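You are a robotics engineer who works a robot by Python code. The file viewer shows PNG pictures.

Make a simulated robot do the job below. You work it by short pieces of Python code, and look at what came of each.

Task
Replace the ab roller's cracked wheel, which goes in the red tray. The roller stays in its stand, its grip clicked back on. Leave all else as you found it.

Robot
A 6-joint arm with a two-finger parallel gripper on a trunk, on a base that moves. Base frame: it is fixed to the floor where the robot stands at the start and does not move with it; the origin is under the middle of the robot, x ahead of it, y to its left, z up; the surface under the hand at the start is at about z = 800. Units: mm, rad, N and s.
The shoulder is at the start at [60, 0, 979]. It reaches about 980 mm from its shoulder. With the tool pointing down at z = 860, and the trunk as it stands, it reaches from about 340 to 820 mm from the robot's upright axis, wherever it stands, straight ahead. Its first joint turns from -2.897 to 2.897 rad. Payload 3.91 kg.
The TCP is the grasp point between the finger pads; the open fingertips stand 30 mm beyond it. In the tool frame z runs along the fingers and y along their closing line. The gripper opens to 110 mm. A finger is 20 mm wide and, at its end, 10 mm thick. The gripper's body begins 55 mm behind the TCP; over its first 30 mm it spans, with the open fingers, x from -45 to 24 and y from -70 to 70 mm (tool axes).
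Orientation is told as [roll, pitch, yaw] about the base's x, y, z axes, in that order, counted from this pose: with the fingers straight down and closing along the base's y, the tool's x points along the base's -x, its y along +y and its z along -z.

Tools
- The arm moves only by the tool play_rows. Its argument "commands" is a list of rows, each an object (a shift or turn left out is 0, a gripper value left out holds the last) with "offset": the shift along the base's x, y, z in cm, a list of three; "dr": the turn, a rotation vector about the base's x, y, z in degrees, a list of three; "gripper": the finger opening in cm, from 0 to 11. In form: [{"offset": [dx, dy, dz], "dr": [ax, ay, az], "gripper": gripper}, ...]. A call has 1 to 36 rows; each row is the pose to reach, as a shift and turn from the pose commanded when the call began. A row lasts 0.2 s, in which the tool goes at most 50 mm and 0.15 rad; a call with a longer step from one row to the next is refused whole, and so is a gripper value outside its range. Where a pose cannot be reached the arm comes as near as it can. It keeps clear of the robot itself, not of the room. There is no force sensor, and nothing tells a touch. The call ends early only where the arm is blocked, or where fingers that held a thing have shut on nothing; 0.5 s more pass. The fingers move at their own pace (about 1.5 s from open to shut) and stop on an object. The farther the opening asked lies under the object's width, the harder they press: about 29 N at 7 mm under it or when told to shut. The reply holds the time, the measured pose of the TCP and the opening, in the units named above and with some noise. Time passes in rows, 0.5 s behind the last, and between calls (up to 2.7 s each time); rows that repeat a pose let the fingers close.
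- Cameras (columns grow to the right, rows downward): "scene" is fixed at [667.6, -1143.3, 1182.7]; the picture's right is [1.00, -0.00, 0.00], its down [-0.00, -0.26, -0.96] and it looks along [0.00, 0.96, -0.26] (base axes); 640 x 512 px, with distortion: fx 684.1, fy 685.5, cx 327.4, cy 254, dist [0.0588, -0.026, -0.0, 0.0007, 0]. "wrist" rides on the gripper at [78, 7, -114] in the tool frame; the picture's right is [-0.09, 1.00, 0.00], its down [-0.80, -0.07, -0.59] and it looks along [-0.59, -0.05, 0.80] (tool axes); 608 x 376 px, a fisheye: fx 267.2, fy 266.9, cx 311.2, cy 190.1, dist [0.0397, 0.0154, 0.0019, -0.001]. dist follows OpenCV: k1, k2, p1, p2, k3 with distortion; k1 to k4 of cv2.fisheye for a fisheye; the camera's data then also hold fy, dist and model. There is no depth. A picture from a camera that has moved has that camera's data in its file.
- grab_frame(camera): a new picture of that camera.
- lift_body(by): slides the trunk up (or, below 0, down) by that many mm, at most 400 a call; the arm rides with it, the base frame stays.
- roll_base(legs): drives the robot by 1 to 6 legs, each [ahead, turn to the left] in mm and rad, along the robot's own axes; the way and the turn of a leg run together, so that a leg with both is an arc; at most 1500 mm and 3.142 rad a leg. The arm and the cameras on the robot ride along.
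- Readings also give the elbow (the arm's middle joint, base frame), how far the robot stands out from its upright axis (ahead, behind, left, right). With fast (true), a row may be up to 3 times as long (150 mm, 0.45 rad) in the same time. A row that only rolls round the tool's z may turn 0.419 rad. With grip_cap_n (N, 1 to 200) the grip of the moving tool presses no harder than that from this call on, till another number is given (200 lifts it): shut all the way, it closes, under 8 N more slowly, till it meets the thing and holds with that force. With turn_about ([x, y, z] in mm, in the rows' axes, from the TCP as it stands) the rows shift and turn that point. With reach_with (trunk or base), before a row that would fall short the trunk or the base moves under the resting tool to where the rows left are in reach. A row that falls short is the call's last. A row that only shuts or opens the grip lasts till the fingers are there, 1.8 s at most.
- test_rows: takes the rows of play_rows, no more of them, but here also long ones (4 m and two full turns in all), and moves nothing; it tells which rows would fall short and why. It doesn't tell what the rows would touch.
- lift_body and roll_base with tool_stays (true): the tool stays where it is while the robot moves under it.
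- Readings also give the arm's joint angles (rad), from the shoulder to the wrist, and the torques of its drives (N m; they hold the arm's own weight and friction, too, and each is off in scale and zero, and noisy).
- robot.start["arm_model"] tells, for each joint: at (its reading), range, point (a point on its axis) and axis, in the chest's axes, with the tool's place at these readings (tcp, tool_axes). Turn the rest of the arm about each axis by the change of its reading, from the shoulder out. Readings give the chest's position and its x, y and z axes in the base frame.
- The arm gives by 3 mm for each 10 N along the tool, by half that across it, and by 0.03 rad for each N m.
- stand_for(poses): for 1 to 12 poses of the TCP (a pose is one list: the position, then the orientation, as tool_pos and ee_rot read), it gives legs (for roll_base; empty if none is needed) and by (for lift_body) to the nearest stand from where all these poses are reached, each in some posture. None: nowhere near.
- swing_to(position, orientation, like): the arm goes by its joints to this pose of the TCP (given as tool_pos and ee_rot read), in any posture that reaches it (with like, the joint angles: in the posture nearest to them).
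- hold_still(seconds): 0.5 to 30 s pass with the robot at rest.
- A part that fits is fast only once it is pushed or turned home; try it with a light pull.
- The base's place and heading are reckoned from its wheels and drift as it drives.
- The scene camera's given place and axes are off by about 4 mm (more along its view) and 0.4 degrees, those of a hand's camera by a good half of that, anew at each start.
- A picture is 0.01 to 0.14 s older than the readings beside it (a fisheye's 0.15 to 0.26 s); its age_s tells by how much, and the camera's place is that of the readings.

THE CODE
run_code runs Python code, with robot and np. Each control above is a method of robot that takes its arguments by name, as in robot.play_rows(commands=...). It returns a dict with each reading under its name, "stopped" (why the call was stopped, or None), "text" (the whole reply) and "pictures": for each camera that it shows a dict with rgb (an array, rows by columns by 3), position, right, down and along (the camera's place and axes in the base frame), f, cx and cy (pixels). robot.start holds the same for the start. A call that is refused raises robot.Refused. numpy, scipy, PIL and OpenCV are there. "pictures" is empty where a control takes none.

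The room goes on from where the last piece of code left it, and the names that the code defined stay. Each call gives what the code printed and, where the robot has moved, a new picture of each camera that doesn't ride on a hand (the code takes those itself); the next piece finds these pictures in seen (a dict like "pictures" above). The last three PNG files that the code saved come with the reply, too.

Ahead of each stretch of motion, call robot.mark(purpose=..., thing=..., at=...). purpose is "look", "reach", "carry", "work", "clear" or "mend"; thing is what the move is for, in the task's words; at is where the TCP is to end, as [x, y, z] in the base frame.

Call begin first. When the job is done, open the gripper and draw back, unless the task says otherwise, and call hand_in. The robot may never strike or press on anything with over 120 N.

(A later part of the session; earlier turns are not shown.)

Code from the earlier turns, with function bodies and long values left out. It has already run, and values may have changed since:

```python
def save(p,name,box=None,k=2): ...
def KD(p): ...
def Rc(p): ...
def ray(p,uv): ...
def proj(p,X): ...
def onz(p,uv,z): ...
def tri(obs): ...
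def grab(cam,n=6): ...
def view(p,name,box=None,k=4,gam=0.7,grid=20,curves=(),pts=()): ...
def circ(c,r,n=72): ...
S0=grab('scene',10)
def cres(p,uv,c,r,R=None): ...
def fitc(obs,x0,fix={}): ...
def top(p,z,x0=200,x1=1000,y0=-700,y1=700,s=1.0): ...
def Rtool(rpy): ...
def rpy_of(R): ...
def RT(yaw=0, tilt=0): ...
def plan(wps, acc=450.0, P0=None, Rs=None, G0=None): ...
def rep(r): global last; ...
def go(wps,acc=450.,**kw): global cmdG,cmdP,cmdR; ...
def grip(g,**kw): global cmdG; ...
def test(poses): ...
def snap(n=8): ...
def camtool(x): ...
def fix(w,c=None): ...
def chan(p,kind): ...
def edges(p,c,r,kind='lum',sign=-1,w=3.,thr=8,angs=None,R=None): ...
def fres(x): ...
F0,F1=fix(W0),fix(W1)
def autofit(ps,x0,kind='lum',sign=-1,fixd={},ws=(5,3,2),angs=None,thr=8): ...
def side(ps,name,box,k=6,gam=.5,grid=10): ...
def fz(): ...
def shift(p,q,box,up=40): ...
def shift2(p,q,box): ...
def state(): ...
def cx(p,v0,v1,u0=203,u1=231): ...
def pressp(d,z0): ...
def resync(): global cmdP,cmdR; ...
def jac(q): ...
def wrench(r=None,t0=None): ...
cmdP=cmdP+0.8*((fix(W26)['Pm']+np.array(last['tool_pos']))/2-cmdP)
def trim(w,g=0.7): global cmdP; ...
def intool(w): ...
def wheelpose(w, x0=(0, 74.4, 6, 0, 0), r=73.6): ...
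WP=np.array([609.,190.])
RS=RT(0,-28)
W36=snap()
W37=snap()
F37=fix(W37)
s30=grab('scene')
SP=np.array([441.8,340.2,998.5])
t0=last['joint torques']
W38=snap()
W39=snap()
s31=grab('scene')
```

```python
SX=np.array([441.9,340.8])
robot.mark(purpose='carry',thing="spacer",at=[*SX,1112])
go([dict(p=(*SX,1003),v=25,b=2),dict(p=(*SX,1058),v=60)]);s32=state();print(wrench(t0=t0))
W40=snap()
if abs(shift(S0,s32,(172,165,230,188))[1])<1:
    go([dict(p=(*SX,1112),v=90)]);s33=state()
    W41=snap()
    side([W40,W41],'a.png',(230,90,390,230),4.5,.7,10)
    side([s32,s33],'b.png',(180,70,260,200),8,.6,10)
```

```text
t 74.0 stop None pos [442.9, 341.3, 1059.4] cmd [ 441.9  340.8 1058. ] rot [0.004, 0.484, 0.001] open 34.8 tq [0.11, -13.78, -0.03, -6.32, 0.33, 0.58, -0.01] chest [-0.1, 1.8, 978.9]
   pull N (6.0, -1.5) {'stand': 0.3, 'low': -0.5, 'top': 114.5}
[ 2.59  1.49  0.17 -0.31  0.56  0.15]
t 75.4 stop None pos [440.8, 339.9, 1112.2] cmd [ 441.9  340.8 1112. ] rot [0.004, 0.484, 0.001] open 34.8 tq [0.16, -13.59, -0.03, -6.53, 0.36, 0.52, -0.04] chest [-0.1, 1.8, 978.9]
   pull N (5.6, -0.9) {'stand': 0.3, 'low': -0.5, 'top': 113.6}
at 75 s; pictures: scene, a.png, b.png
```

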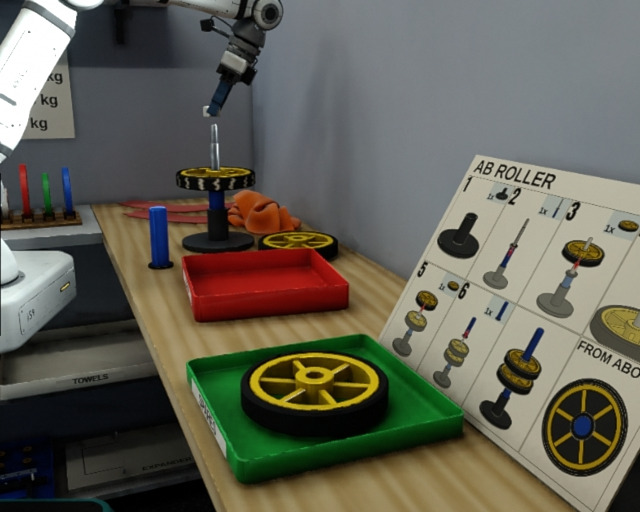

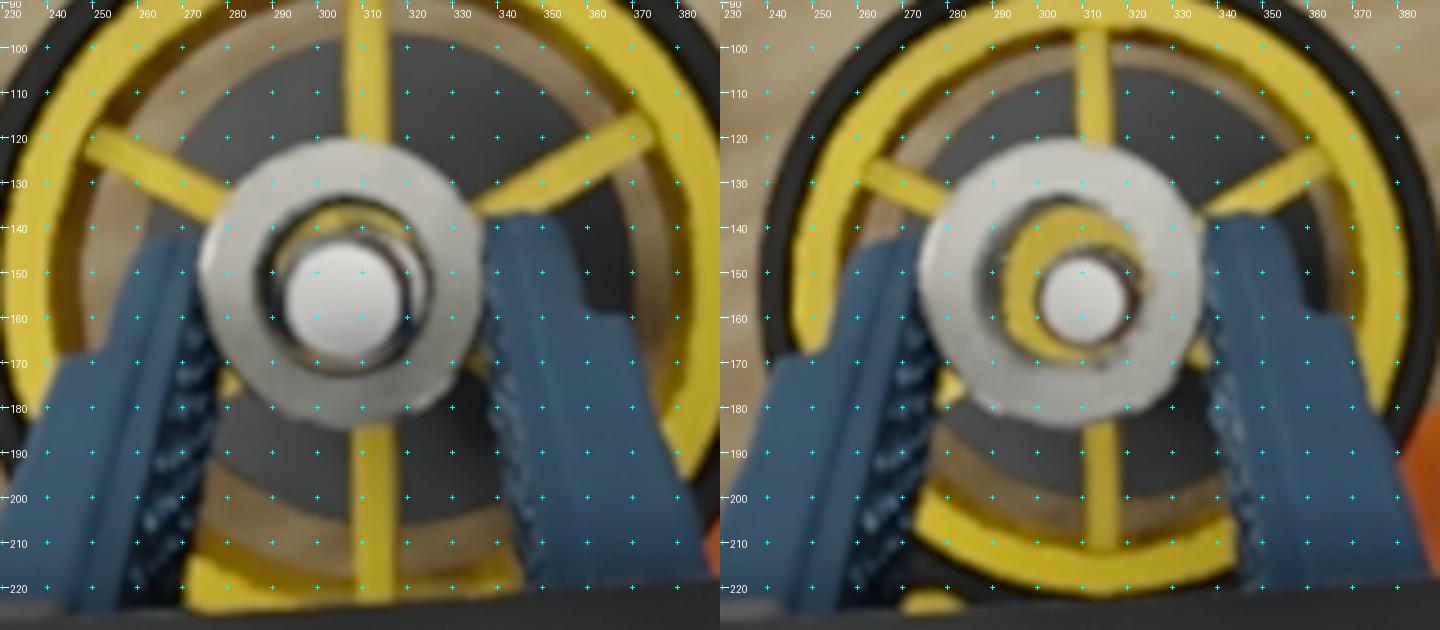

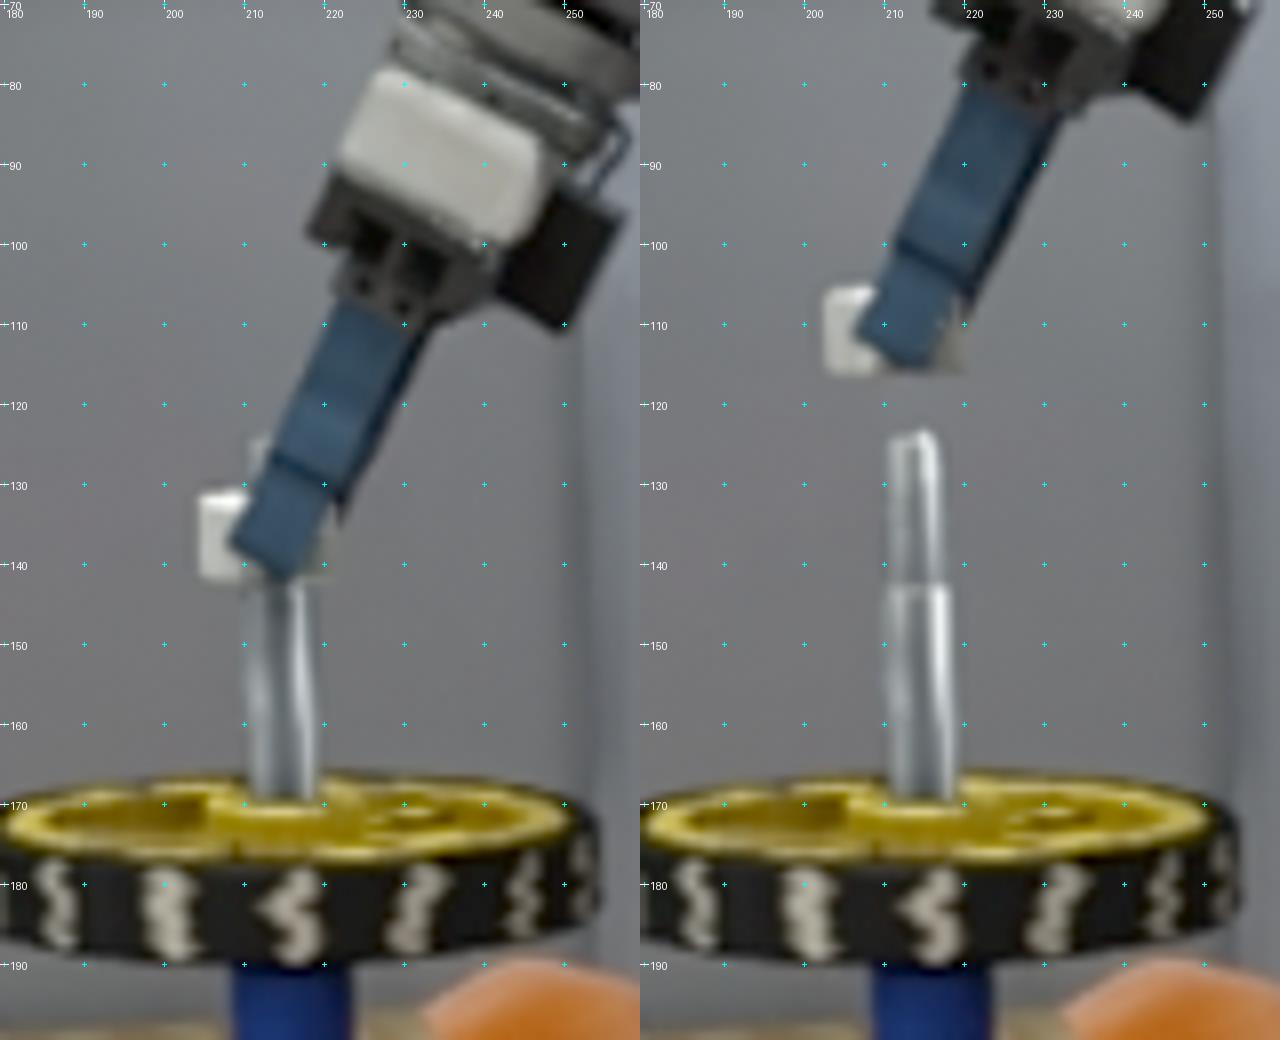

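```python
SQ=np.array([455.,175.])
robot.mark(purpose='carry',thing="spacer",at=[*SQ,831])
go([dict(p=(*SQ,1112),b=60),dict(p=(*SQ,860),v=190),dict(p=(*SQ,838),v=60)]);t0=last['joint torques']
go([dict(p=(*SQ,830.3),v=20)]);print(wrench(t0=t0))
W42=snap();print(fix(W42)['Pm'])
view(W42,'a.png',k=2,grid=40)
F41=fix(W41)
print('wheel',autofit([F41],[431,340,959.5,73.8],fixd={2:959.5}))
for a,b in [((312.5,96),(314.5,211)),((262,127),(290,138)),((364,125),(337,138))]:
    A,B=onz(F41,[a,b],956); print(np.degrees(np.arctan2(*(A-B)[1::-1])))
```

```text
t 78.5 stop None pos [455.1, 175.0, 838.5] cmd [455. 175. 838.] rot [0.004, 0.484, 0.001] open 34.8 tq [-0.31, -13.63, -0.16, -4.18, 0.19, 0.56, 0.0] chest [-0.1, 1.7, 978.9]
t 79.3 stop None pos [453.6, 174.1, 832.0] cmd [455.  175.  830.3] rot [0.004, 0.486, 0.001] open 34.8 tq [0.16, -13.25, -0.05, -4.44, -0.06, 0.13, 0.01] chest [-0.3, 1.7, 978.9]
[ 1.15 -0.7  -1.45 -0.03 -0.13  0.01]
[453.91946107 173.7759843  831.18024106]
wheel (array([429.8, 338.7, 959.5,  73.7]), np.float64(0.26), [57])
176.5619525987506
-116.70134527356441
112.02671271125092
at 79 s; pictures: scene, a.png
```

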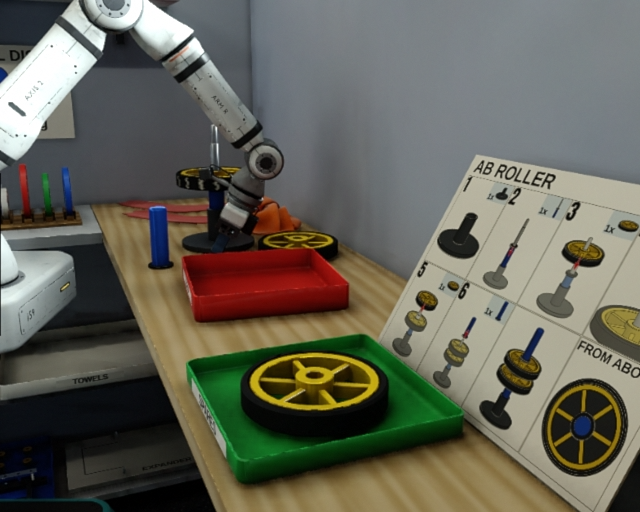

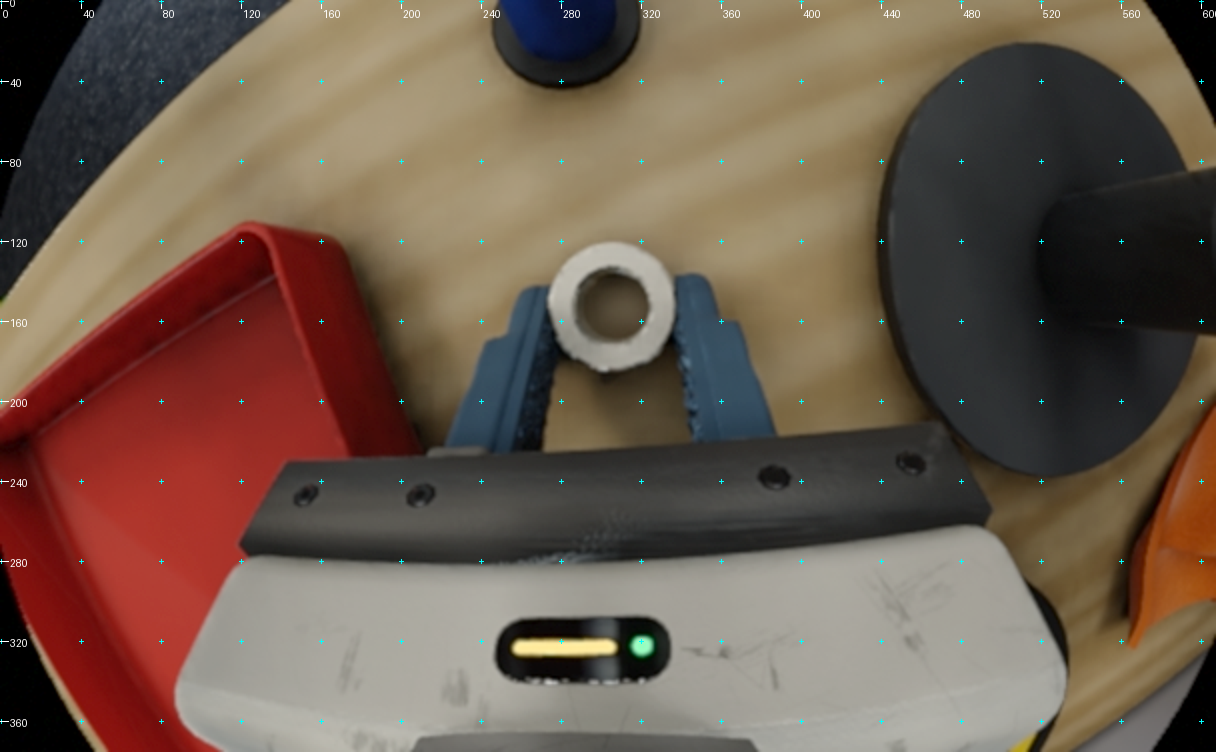

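```python
robot.mark(purpose='clear',thing="spacer",at=[*SQ,880])
grip(48)
W43=snap()
robot.mark(purpose='reach',thing="cracked wheel",at=[426,266.1,966.5])
go([dict(p=(*SQ,880),v=130,b=20),dict(p=(440,185,1025),R=RT(-3.5,-6),b=45,g=42),dict(p=(426,266,1025),R=RT(-3.5),b=18,v=150),dict(p=(426,266,1003),v=90)])
W44=snap();F44=fix(W44);print(F44['Pm'],wheelpose(W44,(0,74.4,43,0,0)))
Y=autofit([F44],[431,340,959.5,73.6],fixd={2:959.5});print(Y)
view(F44,'a.png',(200,0,608,330),3,curves=[circ(Y[0][:3],Y[0][3])])
```

```text
t 79.8 stop None pos [454.0, 174.3, 831.8] cmd [455.  175.  830.3] rot [0.002, 0.488, -0.001] open 47.6 tq [0.27, -14.04, -0.06, -3.95, 0.04, 0.46, -0.03] chest [-0.2, 1.7, 978.9]
t 82.5 stop None pos [425.6, 266.4, 1002.3] cmd [ 426.  266. 1003.] rot [0.005, -0.005, -0.062] open 41.9 tq [-0.23, -9.68, -0.14, -6.13, 0.08, -0.1, 0.01] chest [-0.3, 1.8, 978.9]
[ 425.72553737  265.77088948 1003.99554901] (array([-9.1800e-01,  7.4240e+01,  4.3406e+01, -6.0000e-03, -2.0000e-03]), 0.11, 57)
(array([432.1, 340.5, 959.5,  74.4]), np.float64(0.37), [58])
at 83 s; pictures: scene, a.png
```

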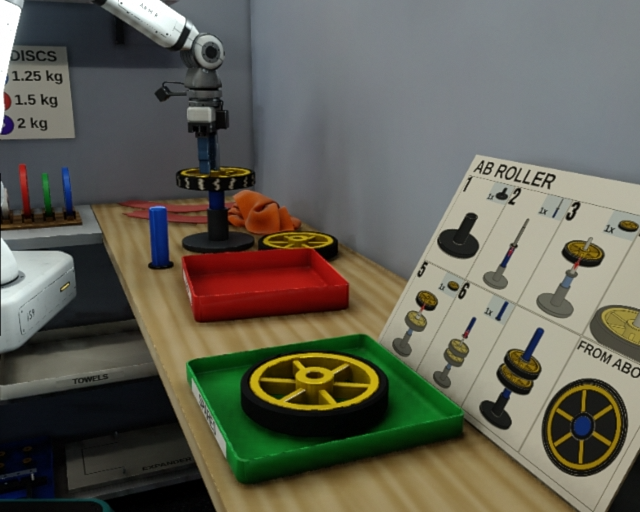

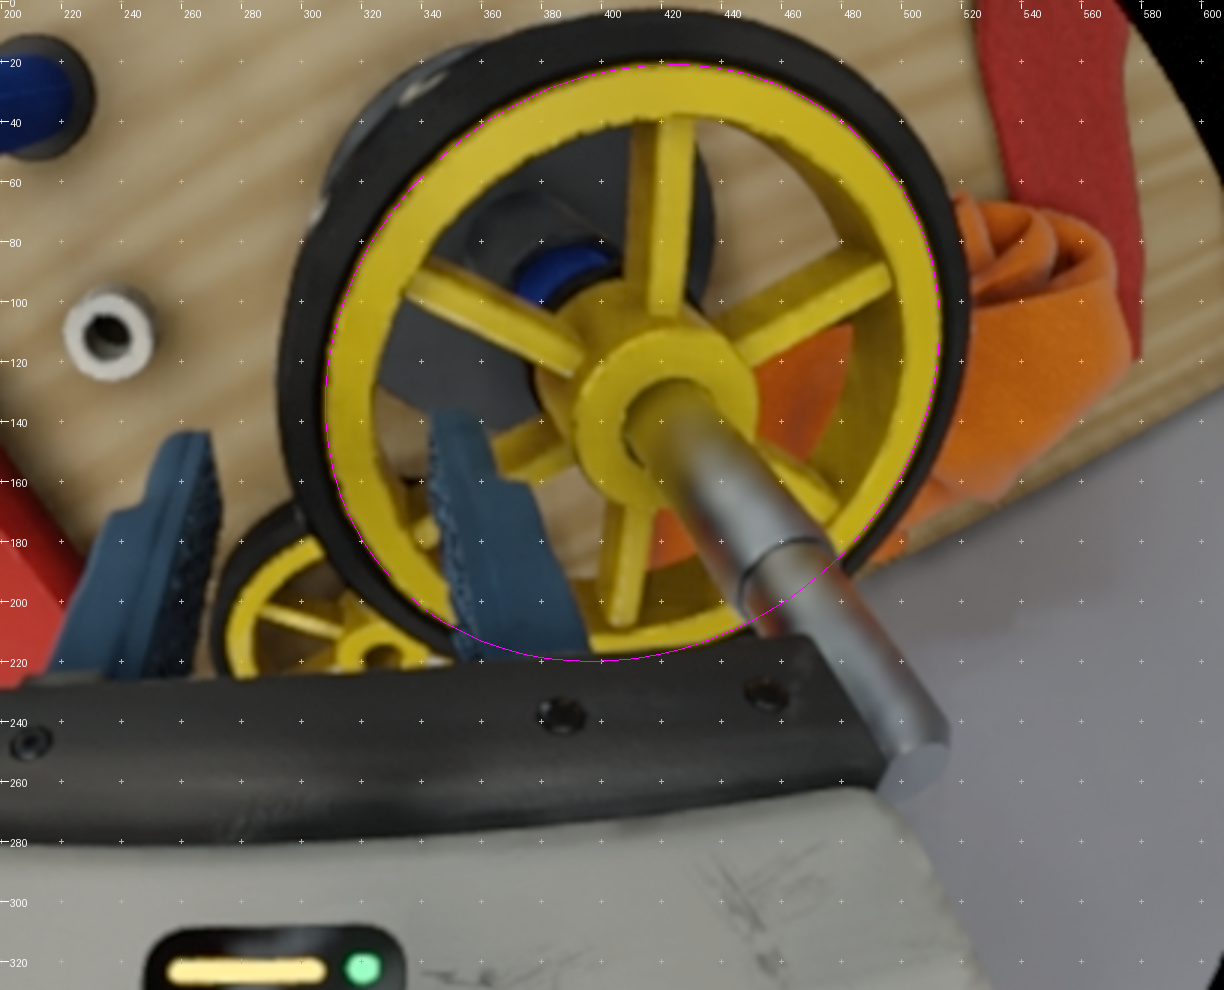

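```python
CX=np.array([426.,266.3])
go([dict(p=(*CX,966),v=70)]);t0=last['joint torques']
W45=snap();print(wheelpose(W45))
grip(0);print(wrench(t0=t0))
W46=snap();print(wheelpose(W46))
robot.mark(purpose='carry',thing="cracked wheel",at=[*CX,1122])
go([dict(p=(*CX,971),v=25,b=2),dict(p=(*CX,1012),v=55)]);print(wrench(t0=t0))
s34=grab('scene');W47=snap();print(wheelpose(W47))
side([W46,W47],'a.png',(240,0,580,300),2.3,.7,20)
side([s33,s34],'b.png',(165,80,265,260),6)
```

```text
t 84.0 stop None pos [424.0, 265.8, 965.9] cmd [426.  266.3 966. ] rot [0.005, -0.005, -0.062] open 41.9 tq [0.0, -9.83, -0.11, -6.17, 0.02, 0.03, -0.01] chest [-0.2, 1.8, 978.9]
(array([-2.5850e+00,  7.4139e+01,  6.2480e+00, -1.0000e-02, -2.0000e-03]), 0.11, 48)
t 84.7 stop None pos [424.3, 265.8, 965.5] cmd [426.  266.3 966. ] rot [0.004, -0.005, -0.062] open 21.7 tq [-0.27, -9.78, -0.1, -6.12, 0.02, 0.08, 0.01] chest [-0.2, 1.7, 978.9]
[-0.38  0.52 -0.   -0.15 -0.05 -0.02]
(array([-1.7650e+00,  7.4047e+01,  5.7970e+00, -1.0000e-02, -4.0000e-03]), 0.12, 48)
t 86.3 stop None pos [425.3, 267.4, 1012.5] cmd [ 426.   266.3 1012. ] rot [0.004, -0.005, -0.062] open 21.3 tq [-0.42, -10.18, -0.03, -7.05, 0.06, -0.03, 0.01] chest [-0.1, 1.8, 978.9]
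[ 0.9   1.87  1.61 -0.32  0.16 -0.02]
(array([-1.2660e+00,  7.3968e+01,  5.5600e+00, -9.0000e-03, -3.0000e-03]), 0.12, 49)
at 86 s; pictures: scene, a.png, b.png
```

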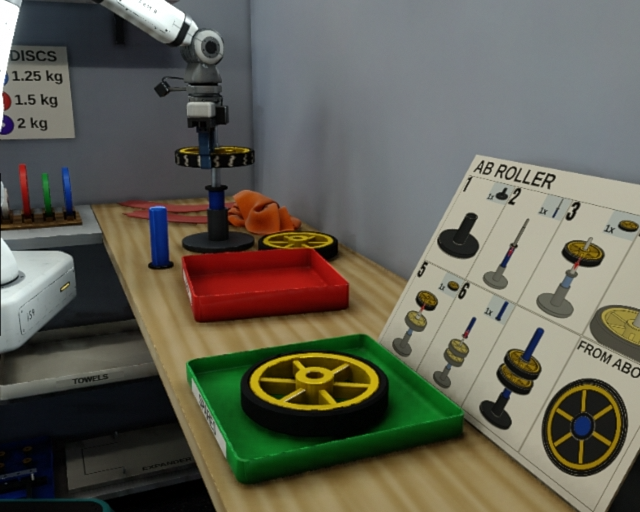

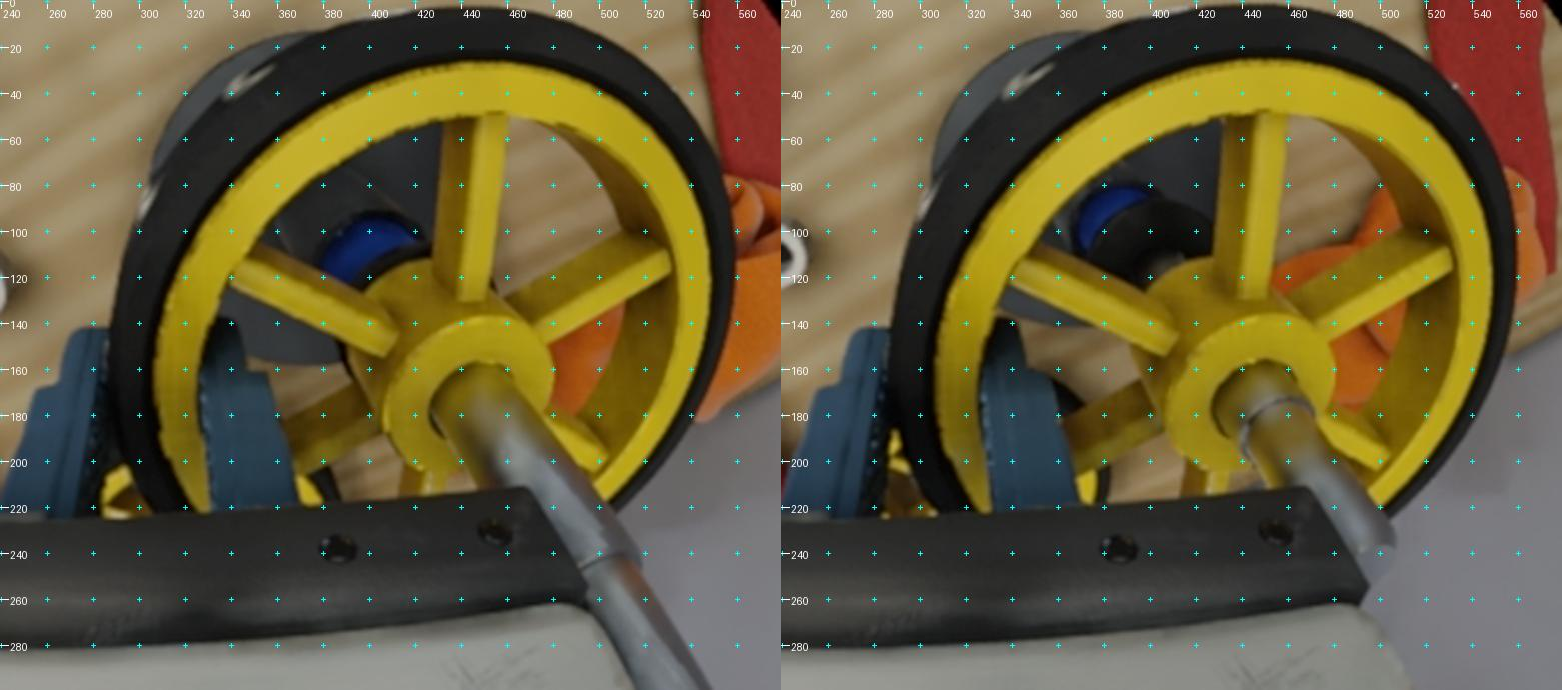

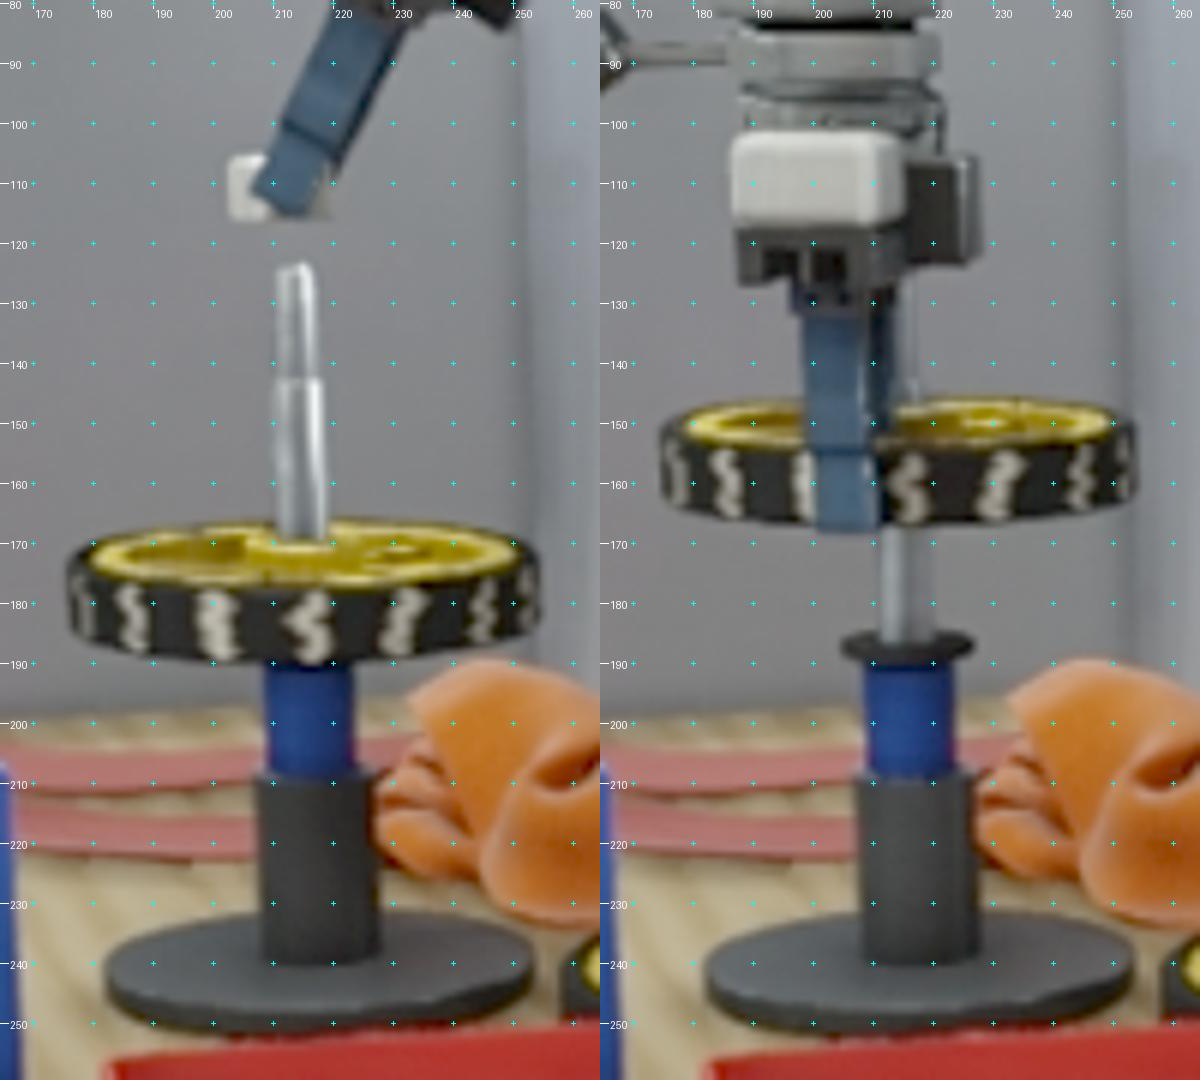

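```python
go([dict(p=(*CX,1120),v=90)])
s35=grab('scene');W48=snap();print(wheelpose(W48))
top(fix(W48),840,350,800,-250,250,.5).save('a.png')
top(F1,840,350,800,-250,250,.5).save('b.png')
view(W48,'c.png',(300,40,500,220),5,grid=10)
```

```text
t 88.6 stop None pos [425.8, 265.3, 1120.6] cmd [ 426.   266.3 1120. ] rot [0.004, -0.005, -0.062] open 21.3 tq [0.01, -9.4, -0.1, -7.73, 0.12, -0.13, 0.0] chest [-0.1, 1.9, 978.9]
(array([-1.2750e+00,  7.3882e+01,  5.4950e+00, -9.0000e-03, -2.0000e-03]), 0.1, 50)
at 89 s; pictures: scene, a.png, b.png, c.png
```

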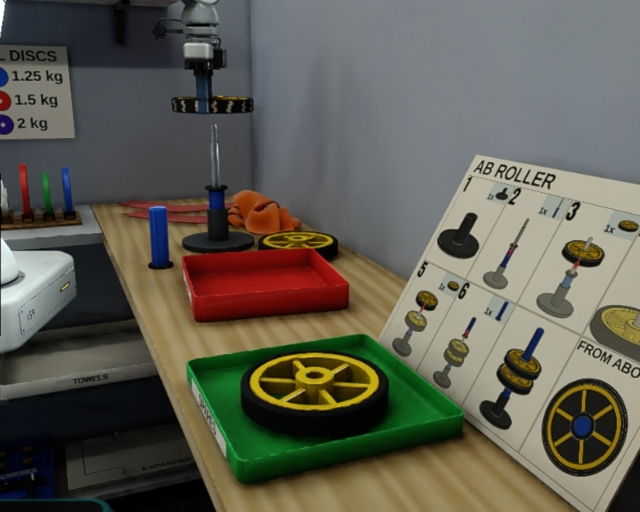

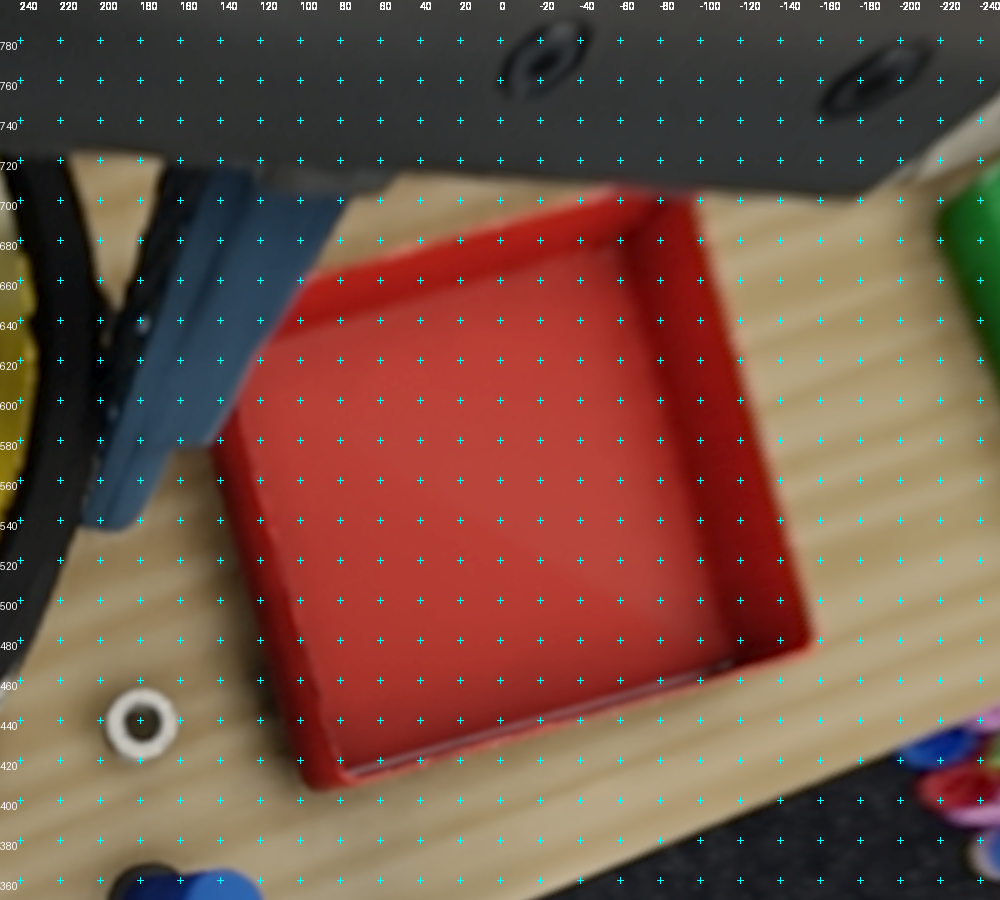

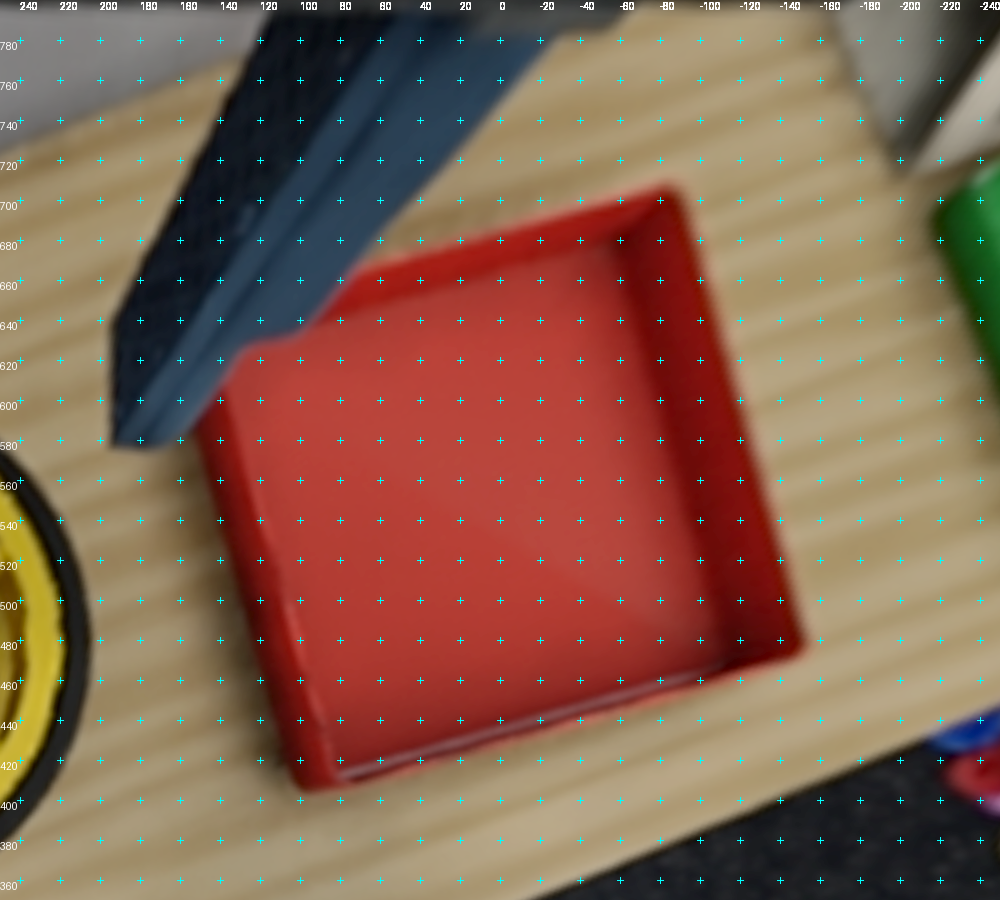

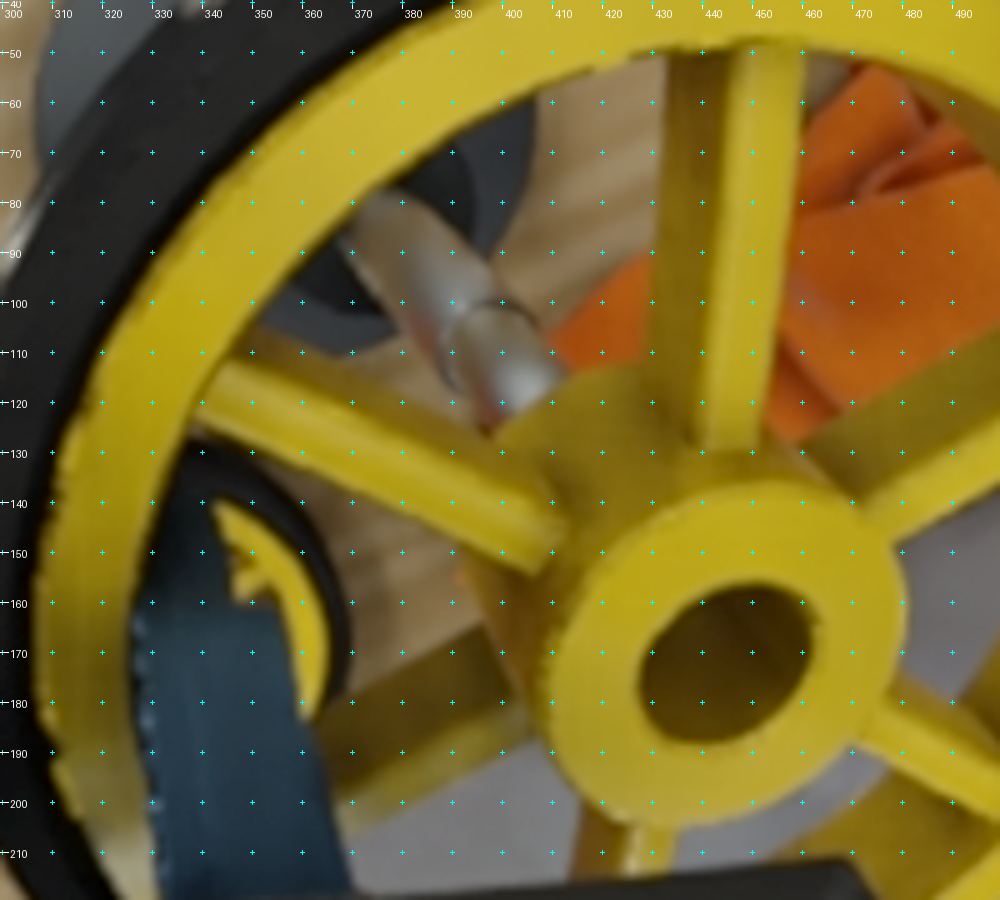

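```python
yawR=-25
def hub_off(yaw,h=(-1.3,73.9)): return (RT(yaw)@np.array([h[0],h[1],0]))[:2]
RP=np.array([559,1])-hub_off(yawR);print(RP)
robot.mark(purpose='carry',thing="cracked wheel",at=[*RP,837])
go([dict(p=(455,190,1120),R=RT(-8),b=35),dict(p=(*RP,1000),R=RT(yawR),b=70),dict(p=(*RP,870),v=180),dict(p=(*RP,845),v=60)]);t0=last['joint torques']
go([dict(p=(*RP,836),v=20)]);print(wrench(t0=t0))
W49=snap();print(wheelpose(W49),fix(W49)['Pm'])
view(W49,'a.png',k=2,grid=40)
```

```text
[526.59031033 -65.42674172]
t 92.3 stop None pos [526.4, -65.0, 844.2] cmd [526.6 -65.4 845. ] rot [0.002, -0.002, -0.438] open 21.3 tq [0.04, -12.89, -0.11, -5.02, 0.15, -0.12, -0.03] chest [0.1, 1.7, 978.9]
t 93.2 stop None pos [526.2, -65.0, 836.2] cmd [526.6 -65.4 836. ] rot [0.003, -0.002, -0.438] open 21.3 tq [-0.39, -13.36, -0.15, -4.96, 0.07, -0.12, 0.02] chest [-0.0, 1.7, 978.9]
[-0.86  1.15  0.87 -0.44 -0.15 -0.05]
(array([-1.2870e+00,  7.4063e+01,  5.7570e+00, -1.0000e-02, -6.0000e-03]), 0.11, 48) [526.16822341 -65.97375241 838.11337148]
at 93 s; pictures: scene, a.png
```

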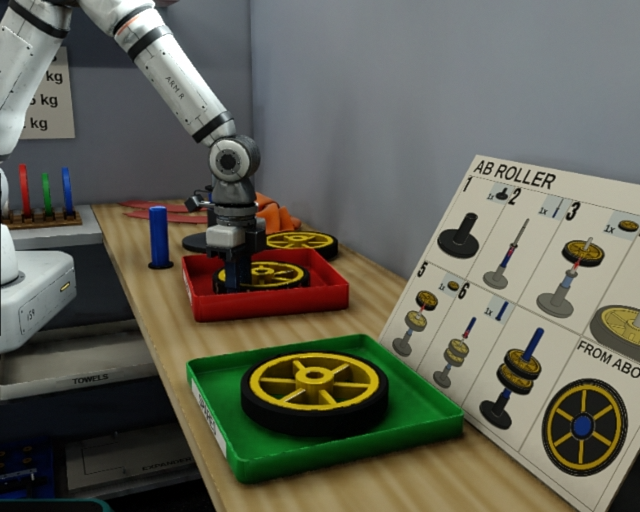

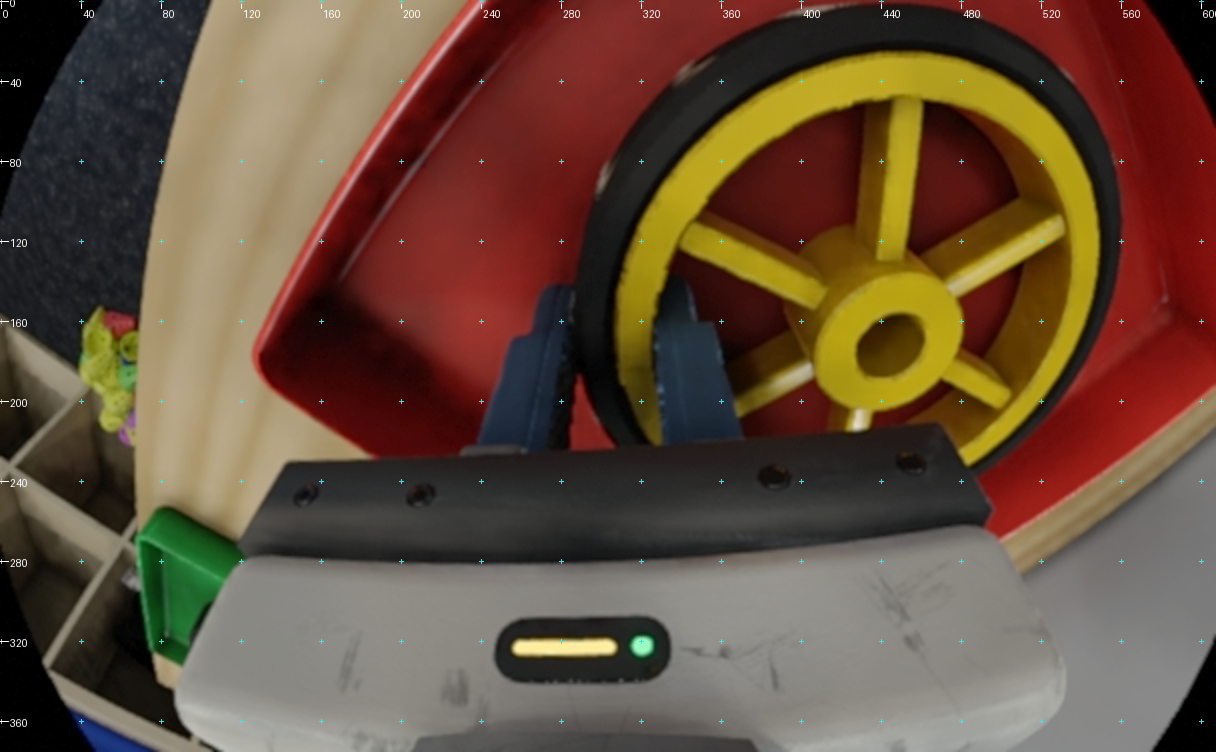

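```python
robot.mark(purpose='clear',thing="cracked wheel",at=[*RP,900])
grip(42)
W50=snap();print(wheelpose(W50))
yawS=-67.5
NP=np.array([651,-418])-hub_off(yawS);print(NP)
robot.mark(purpose='reach',thing="spare wheel",at=[*NP,836])
go([dict(p=(*RP,915),v=140,b=30),dict(p=(*NP,915),R=RT(yawS),b=25),dict(p=(*NP,885),v=100)])
W51=snap();F51=fix(W51);print(F51['Pm'])
Y=autofit([F51],[651,-418,831,73.6],fixd={3:73.6},ws=(10,6,3,2),thr=15);print(Y)
view(F51,'a.png',(200,0,608,300),3,curves=[circ(Y[0][:3],Y[0][3])])
```

```text
t 94.0 stop None pos [525.8, -66.5, 838.0] cmd [526.6 -65.4 836. ] rot [0.002, -0.002, -0.438] open 42.4 tq [0.25, -12.7, -0.08, -4.52, 0.07, -0.09, -0.03] chest [-0.2, 1.7, 978.9]
(array([-1.1190e+00,  7.3913e+01,  5.5360e+00, -9.0000e-03, -6.0000e-03]), 0.1, 51)
[ 582.22781409 -445.07926226]
t 97.8 stop None pos [583.4, -443.7, 885.3] cmd [ 582.2 -445.1  885. ] rot [0.002, -0.001, -1.177] open 42.4 tq [-0.23, -18.79, -0.14, -6.4, -0.02, -0.08, 0.03] chest [-0.1, 1.7, 978.9]
[ 582.31145191 -445.82139308  883.85461024]
(array([ 656.7, -422.4,  831.6,   73.6]), np.float64(0.37), [65])
at 98 s; pictures: scene, a.png
```

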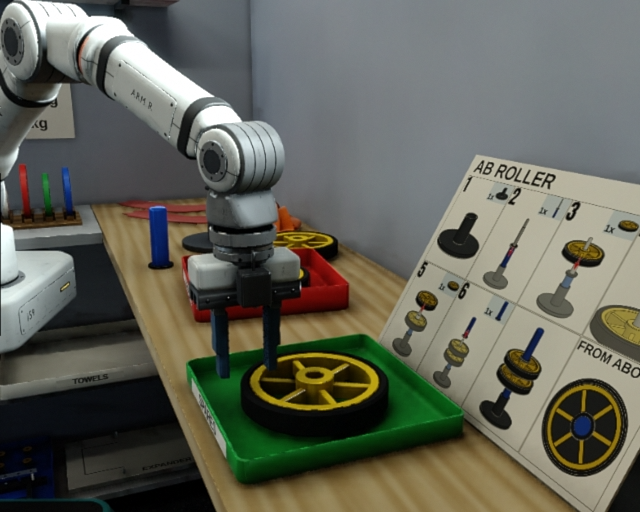

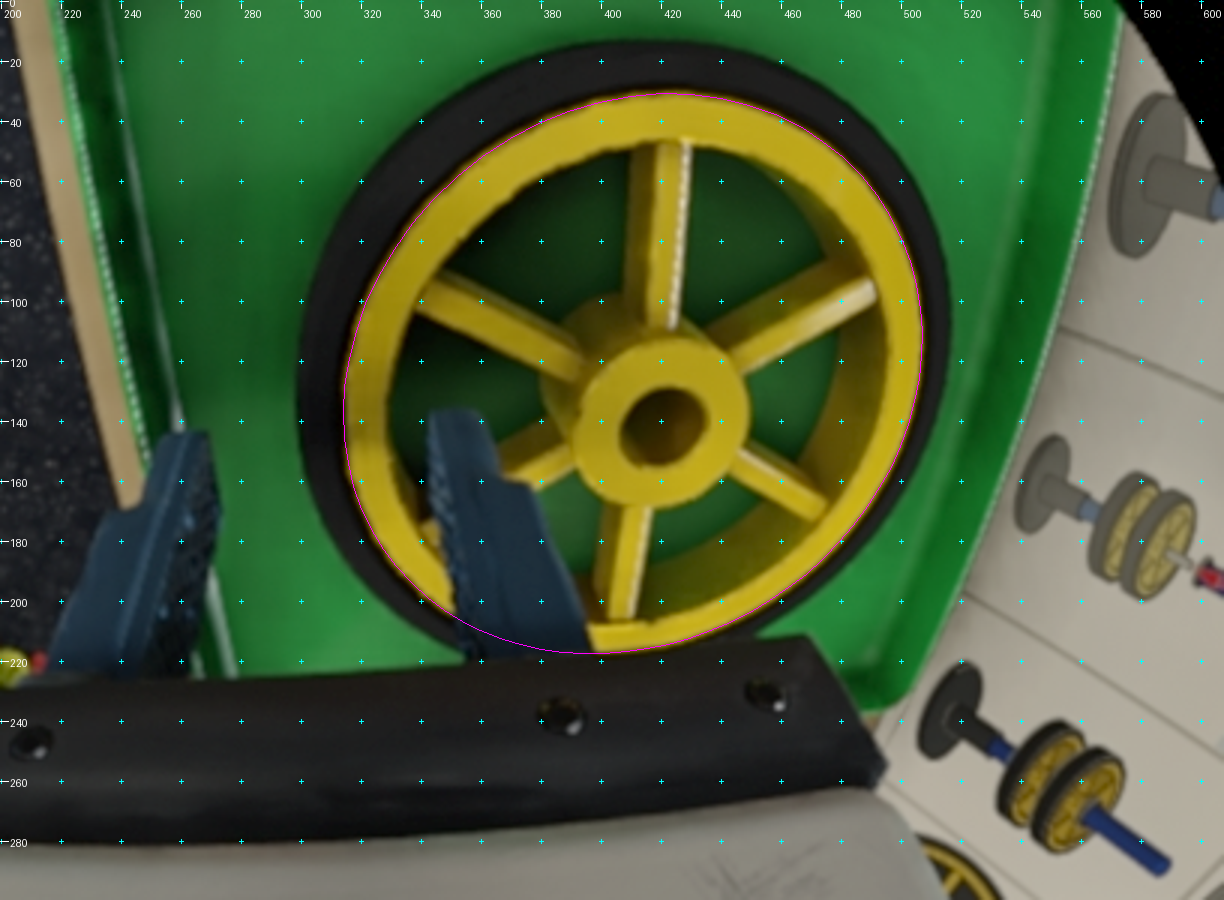

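```python
wp=wheelpose(W51,(-7,77,52,0,0));print(wp)
for a,b in [((423.5,48),(407,204)),((340,101),(473,170))]:
    A,B=onz(F51,[a,b],828); print(np.degrees(np.arctan2(*(A-B)[1::-1])))
print('wall in tool',(onz(F51,[(240,120),(249,160)],822)-F51['Pm'])@F51['Rmeas'])
tgt=cmdP+RT(yawS)@(wp[0][:3]-np.array([-1.3,74,5.7]));print(tgt)
assert np.linalg.norm(tgt-[588,-449,838])<4
robot.mark(purpose='reach',thing="spare wheel",at=list(tgt))
go([dict(p=tgt+[0,0,30],v=70,b=8,g=38),dict(p=tgt,v=60)])
W52=snap();print(wheelpose(W52))
grip(0)
W53=snap();print(wheelpose(W53))
side([W52,W53],'a.png',(200,0,580,300),2.,.7,20)
```

```text
(array([-7.1720e+00,  7.7495e+01,  5.2916e+01, -7.0000e-03,  1.0000e-03]), 0.2, 65)
113.06421545791068
173.78385926573537
wall in tool [[ 13.58365664 -46.21141575  61.70639035]
 [-19.09491316 -46.46240681  61.81886746]]
[ 587.70389017 -449.16680428  837.784     ]
t 99.1 stop None pos [587.5, -448.8, 837.2] cmd [ 587.7 -449.2  837.8] rot [0.002, -0.003, -1.174] open 37.5 tq [0.14, -18.98, -0.19, -6.31, 0.05, -0.1, -0.02] chest [-0.0, 1.6, 978.9]
(array([-6.6400e-01,  7.4259e+01,  6.8520e+00, -6.0000e-03, -5.0000e-03]), 0.1, 48)
t 99.9 stop None pos [587.1, -449.7, 836.5] cmd [ 587.7 -449.2  837.8] rot [0.002, -0.003, -1.174] open 21.6 tq [0.04, -18.53, -0.12, -6.44, 0.06, -0.17, -0.01] chest [-0.2, 1.7, 978.9]
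(array([-1.9680e+00,  7.3727e+01,  5.1230e+00, -7.0000e-03, -3.0000e-03]), 0.09, 46)
at 100 s; pictures: scene, a.png
```

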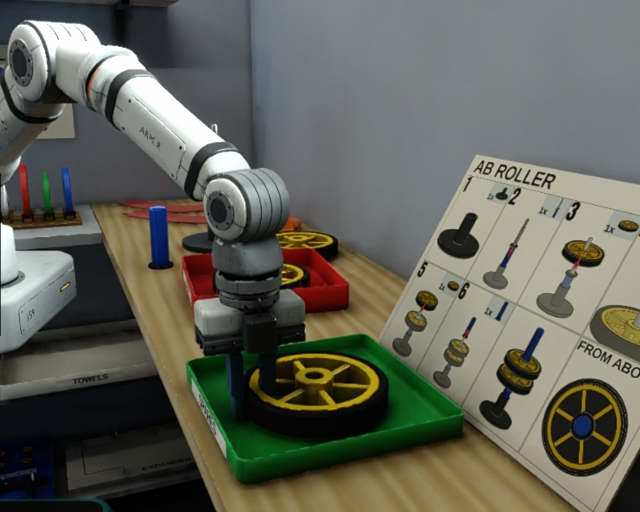

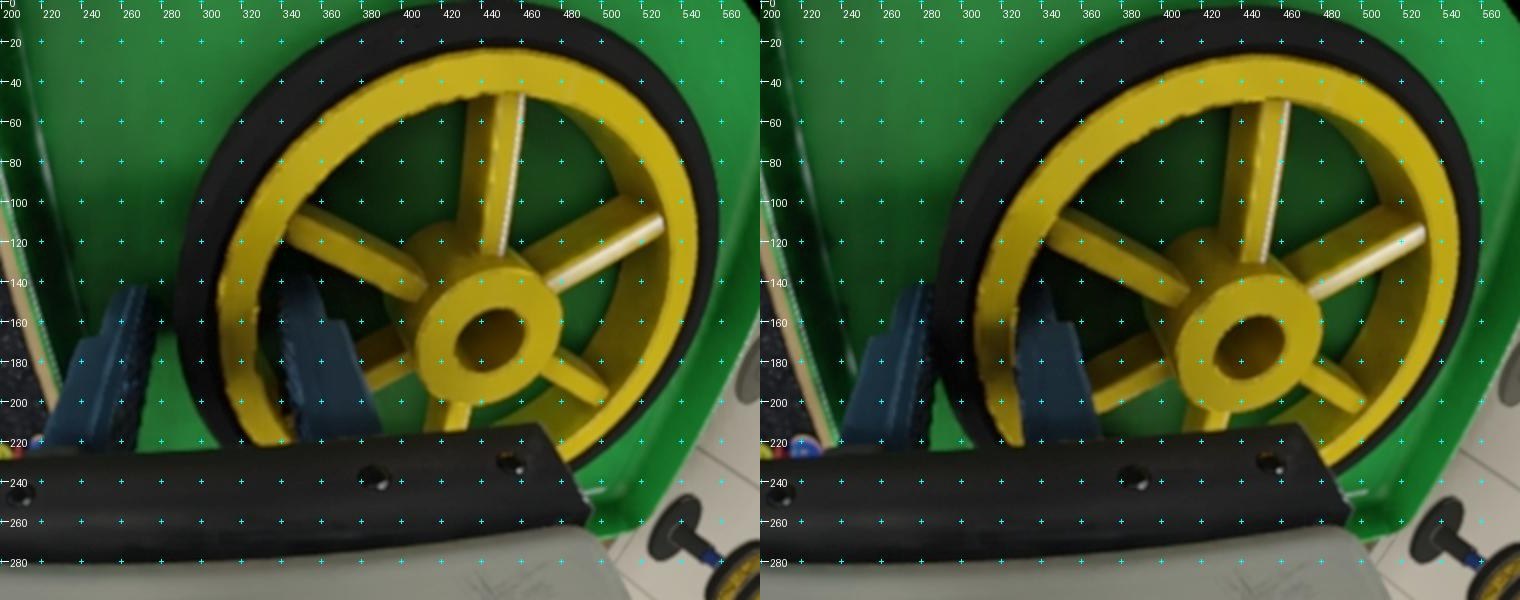

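```python
HUB=CX+hub_off(-3.5)
IP=HUB-hub_off(-1.5,(-1.9,73.8));print(HUB,IP)
robot.mark(purpose='carry',thing="spare wheel",at=[*IP,966])
go([dict(p=cmdP+[0,0,25],v=80),dict(p=cmdP+[0,0,110],b=50),dict(p=(490,-20,1132),R=RT(-22),b=110,v=220),dict(p=(*IP,1132),R=RT(-1.5),b=14),dict(p=(*IP,1110),v=70)])
s36=grab('scene',12);W54=snap();print(wheelpose(W54),fix(W54)['Pm'])
side([s35,s36],'a.png',(165,80,265,260),6)
def hubaxis(w):
    x=wheelpose(w)[0]; f=fix(w); return f['Pm']+f['Rmeas']@x[:3],f
h,f=hubaxis(W54);print(h)
view(f,'b.png',(345,55,445,145),10,grid=10,curves=[circ([*h[:2],1021],10),circ([*h[:2],928],25)])
h,f=hubaxis(W48);print(h)
view(f,'c.png',(345,55,445,145),10,grid=10,curves=[circ([*h[:2],1021],10),circ([*h[:2],928],25)])
```

```text
[431.80906231 339.9827985 ] [427.97785461 266.25782412]
t 105.4 stop None pos [425.6, 265.1, 1111.8] cmd [ 428.   266.3 1110. ] rot [0.0, -0.008, -0.03] open 21.6 tq [0.27, -9.23, -0.15, -7.27, 0.11, -0.17, -0.03] chest [-0.1, 1.9, 978.9]
(array([-2.1510e+00,  7.3984e+01,  5.6640e+00, -1.2000e-02, -4.0000e-03]), 0.11, 52) [ 426.95112551  264.4588291  1112.33737898]
[ 431.25525558  338.3499114  1106.6873901 ]
[ 431.57981632  338.28516642 1117.08058949]
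at 105 s; pictures: scene, a.png, b.png, c.png
```

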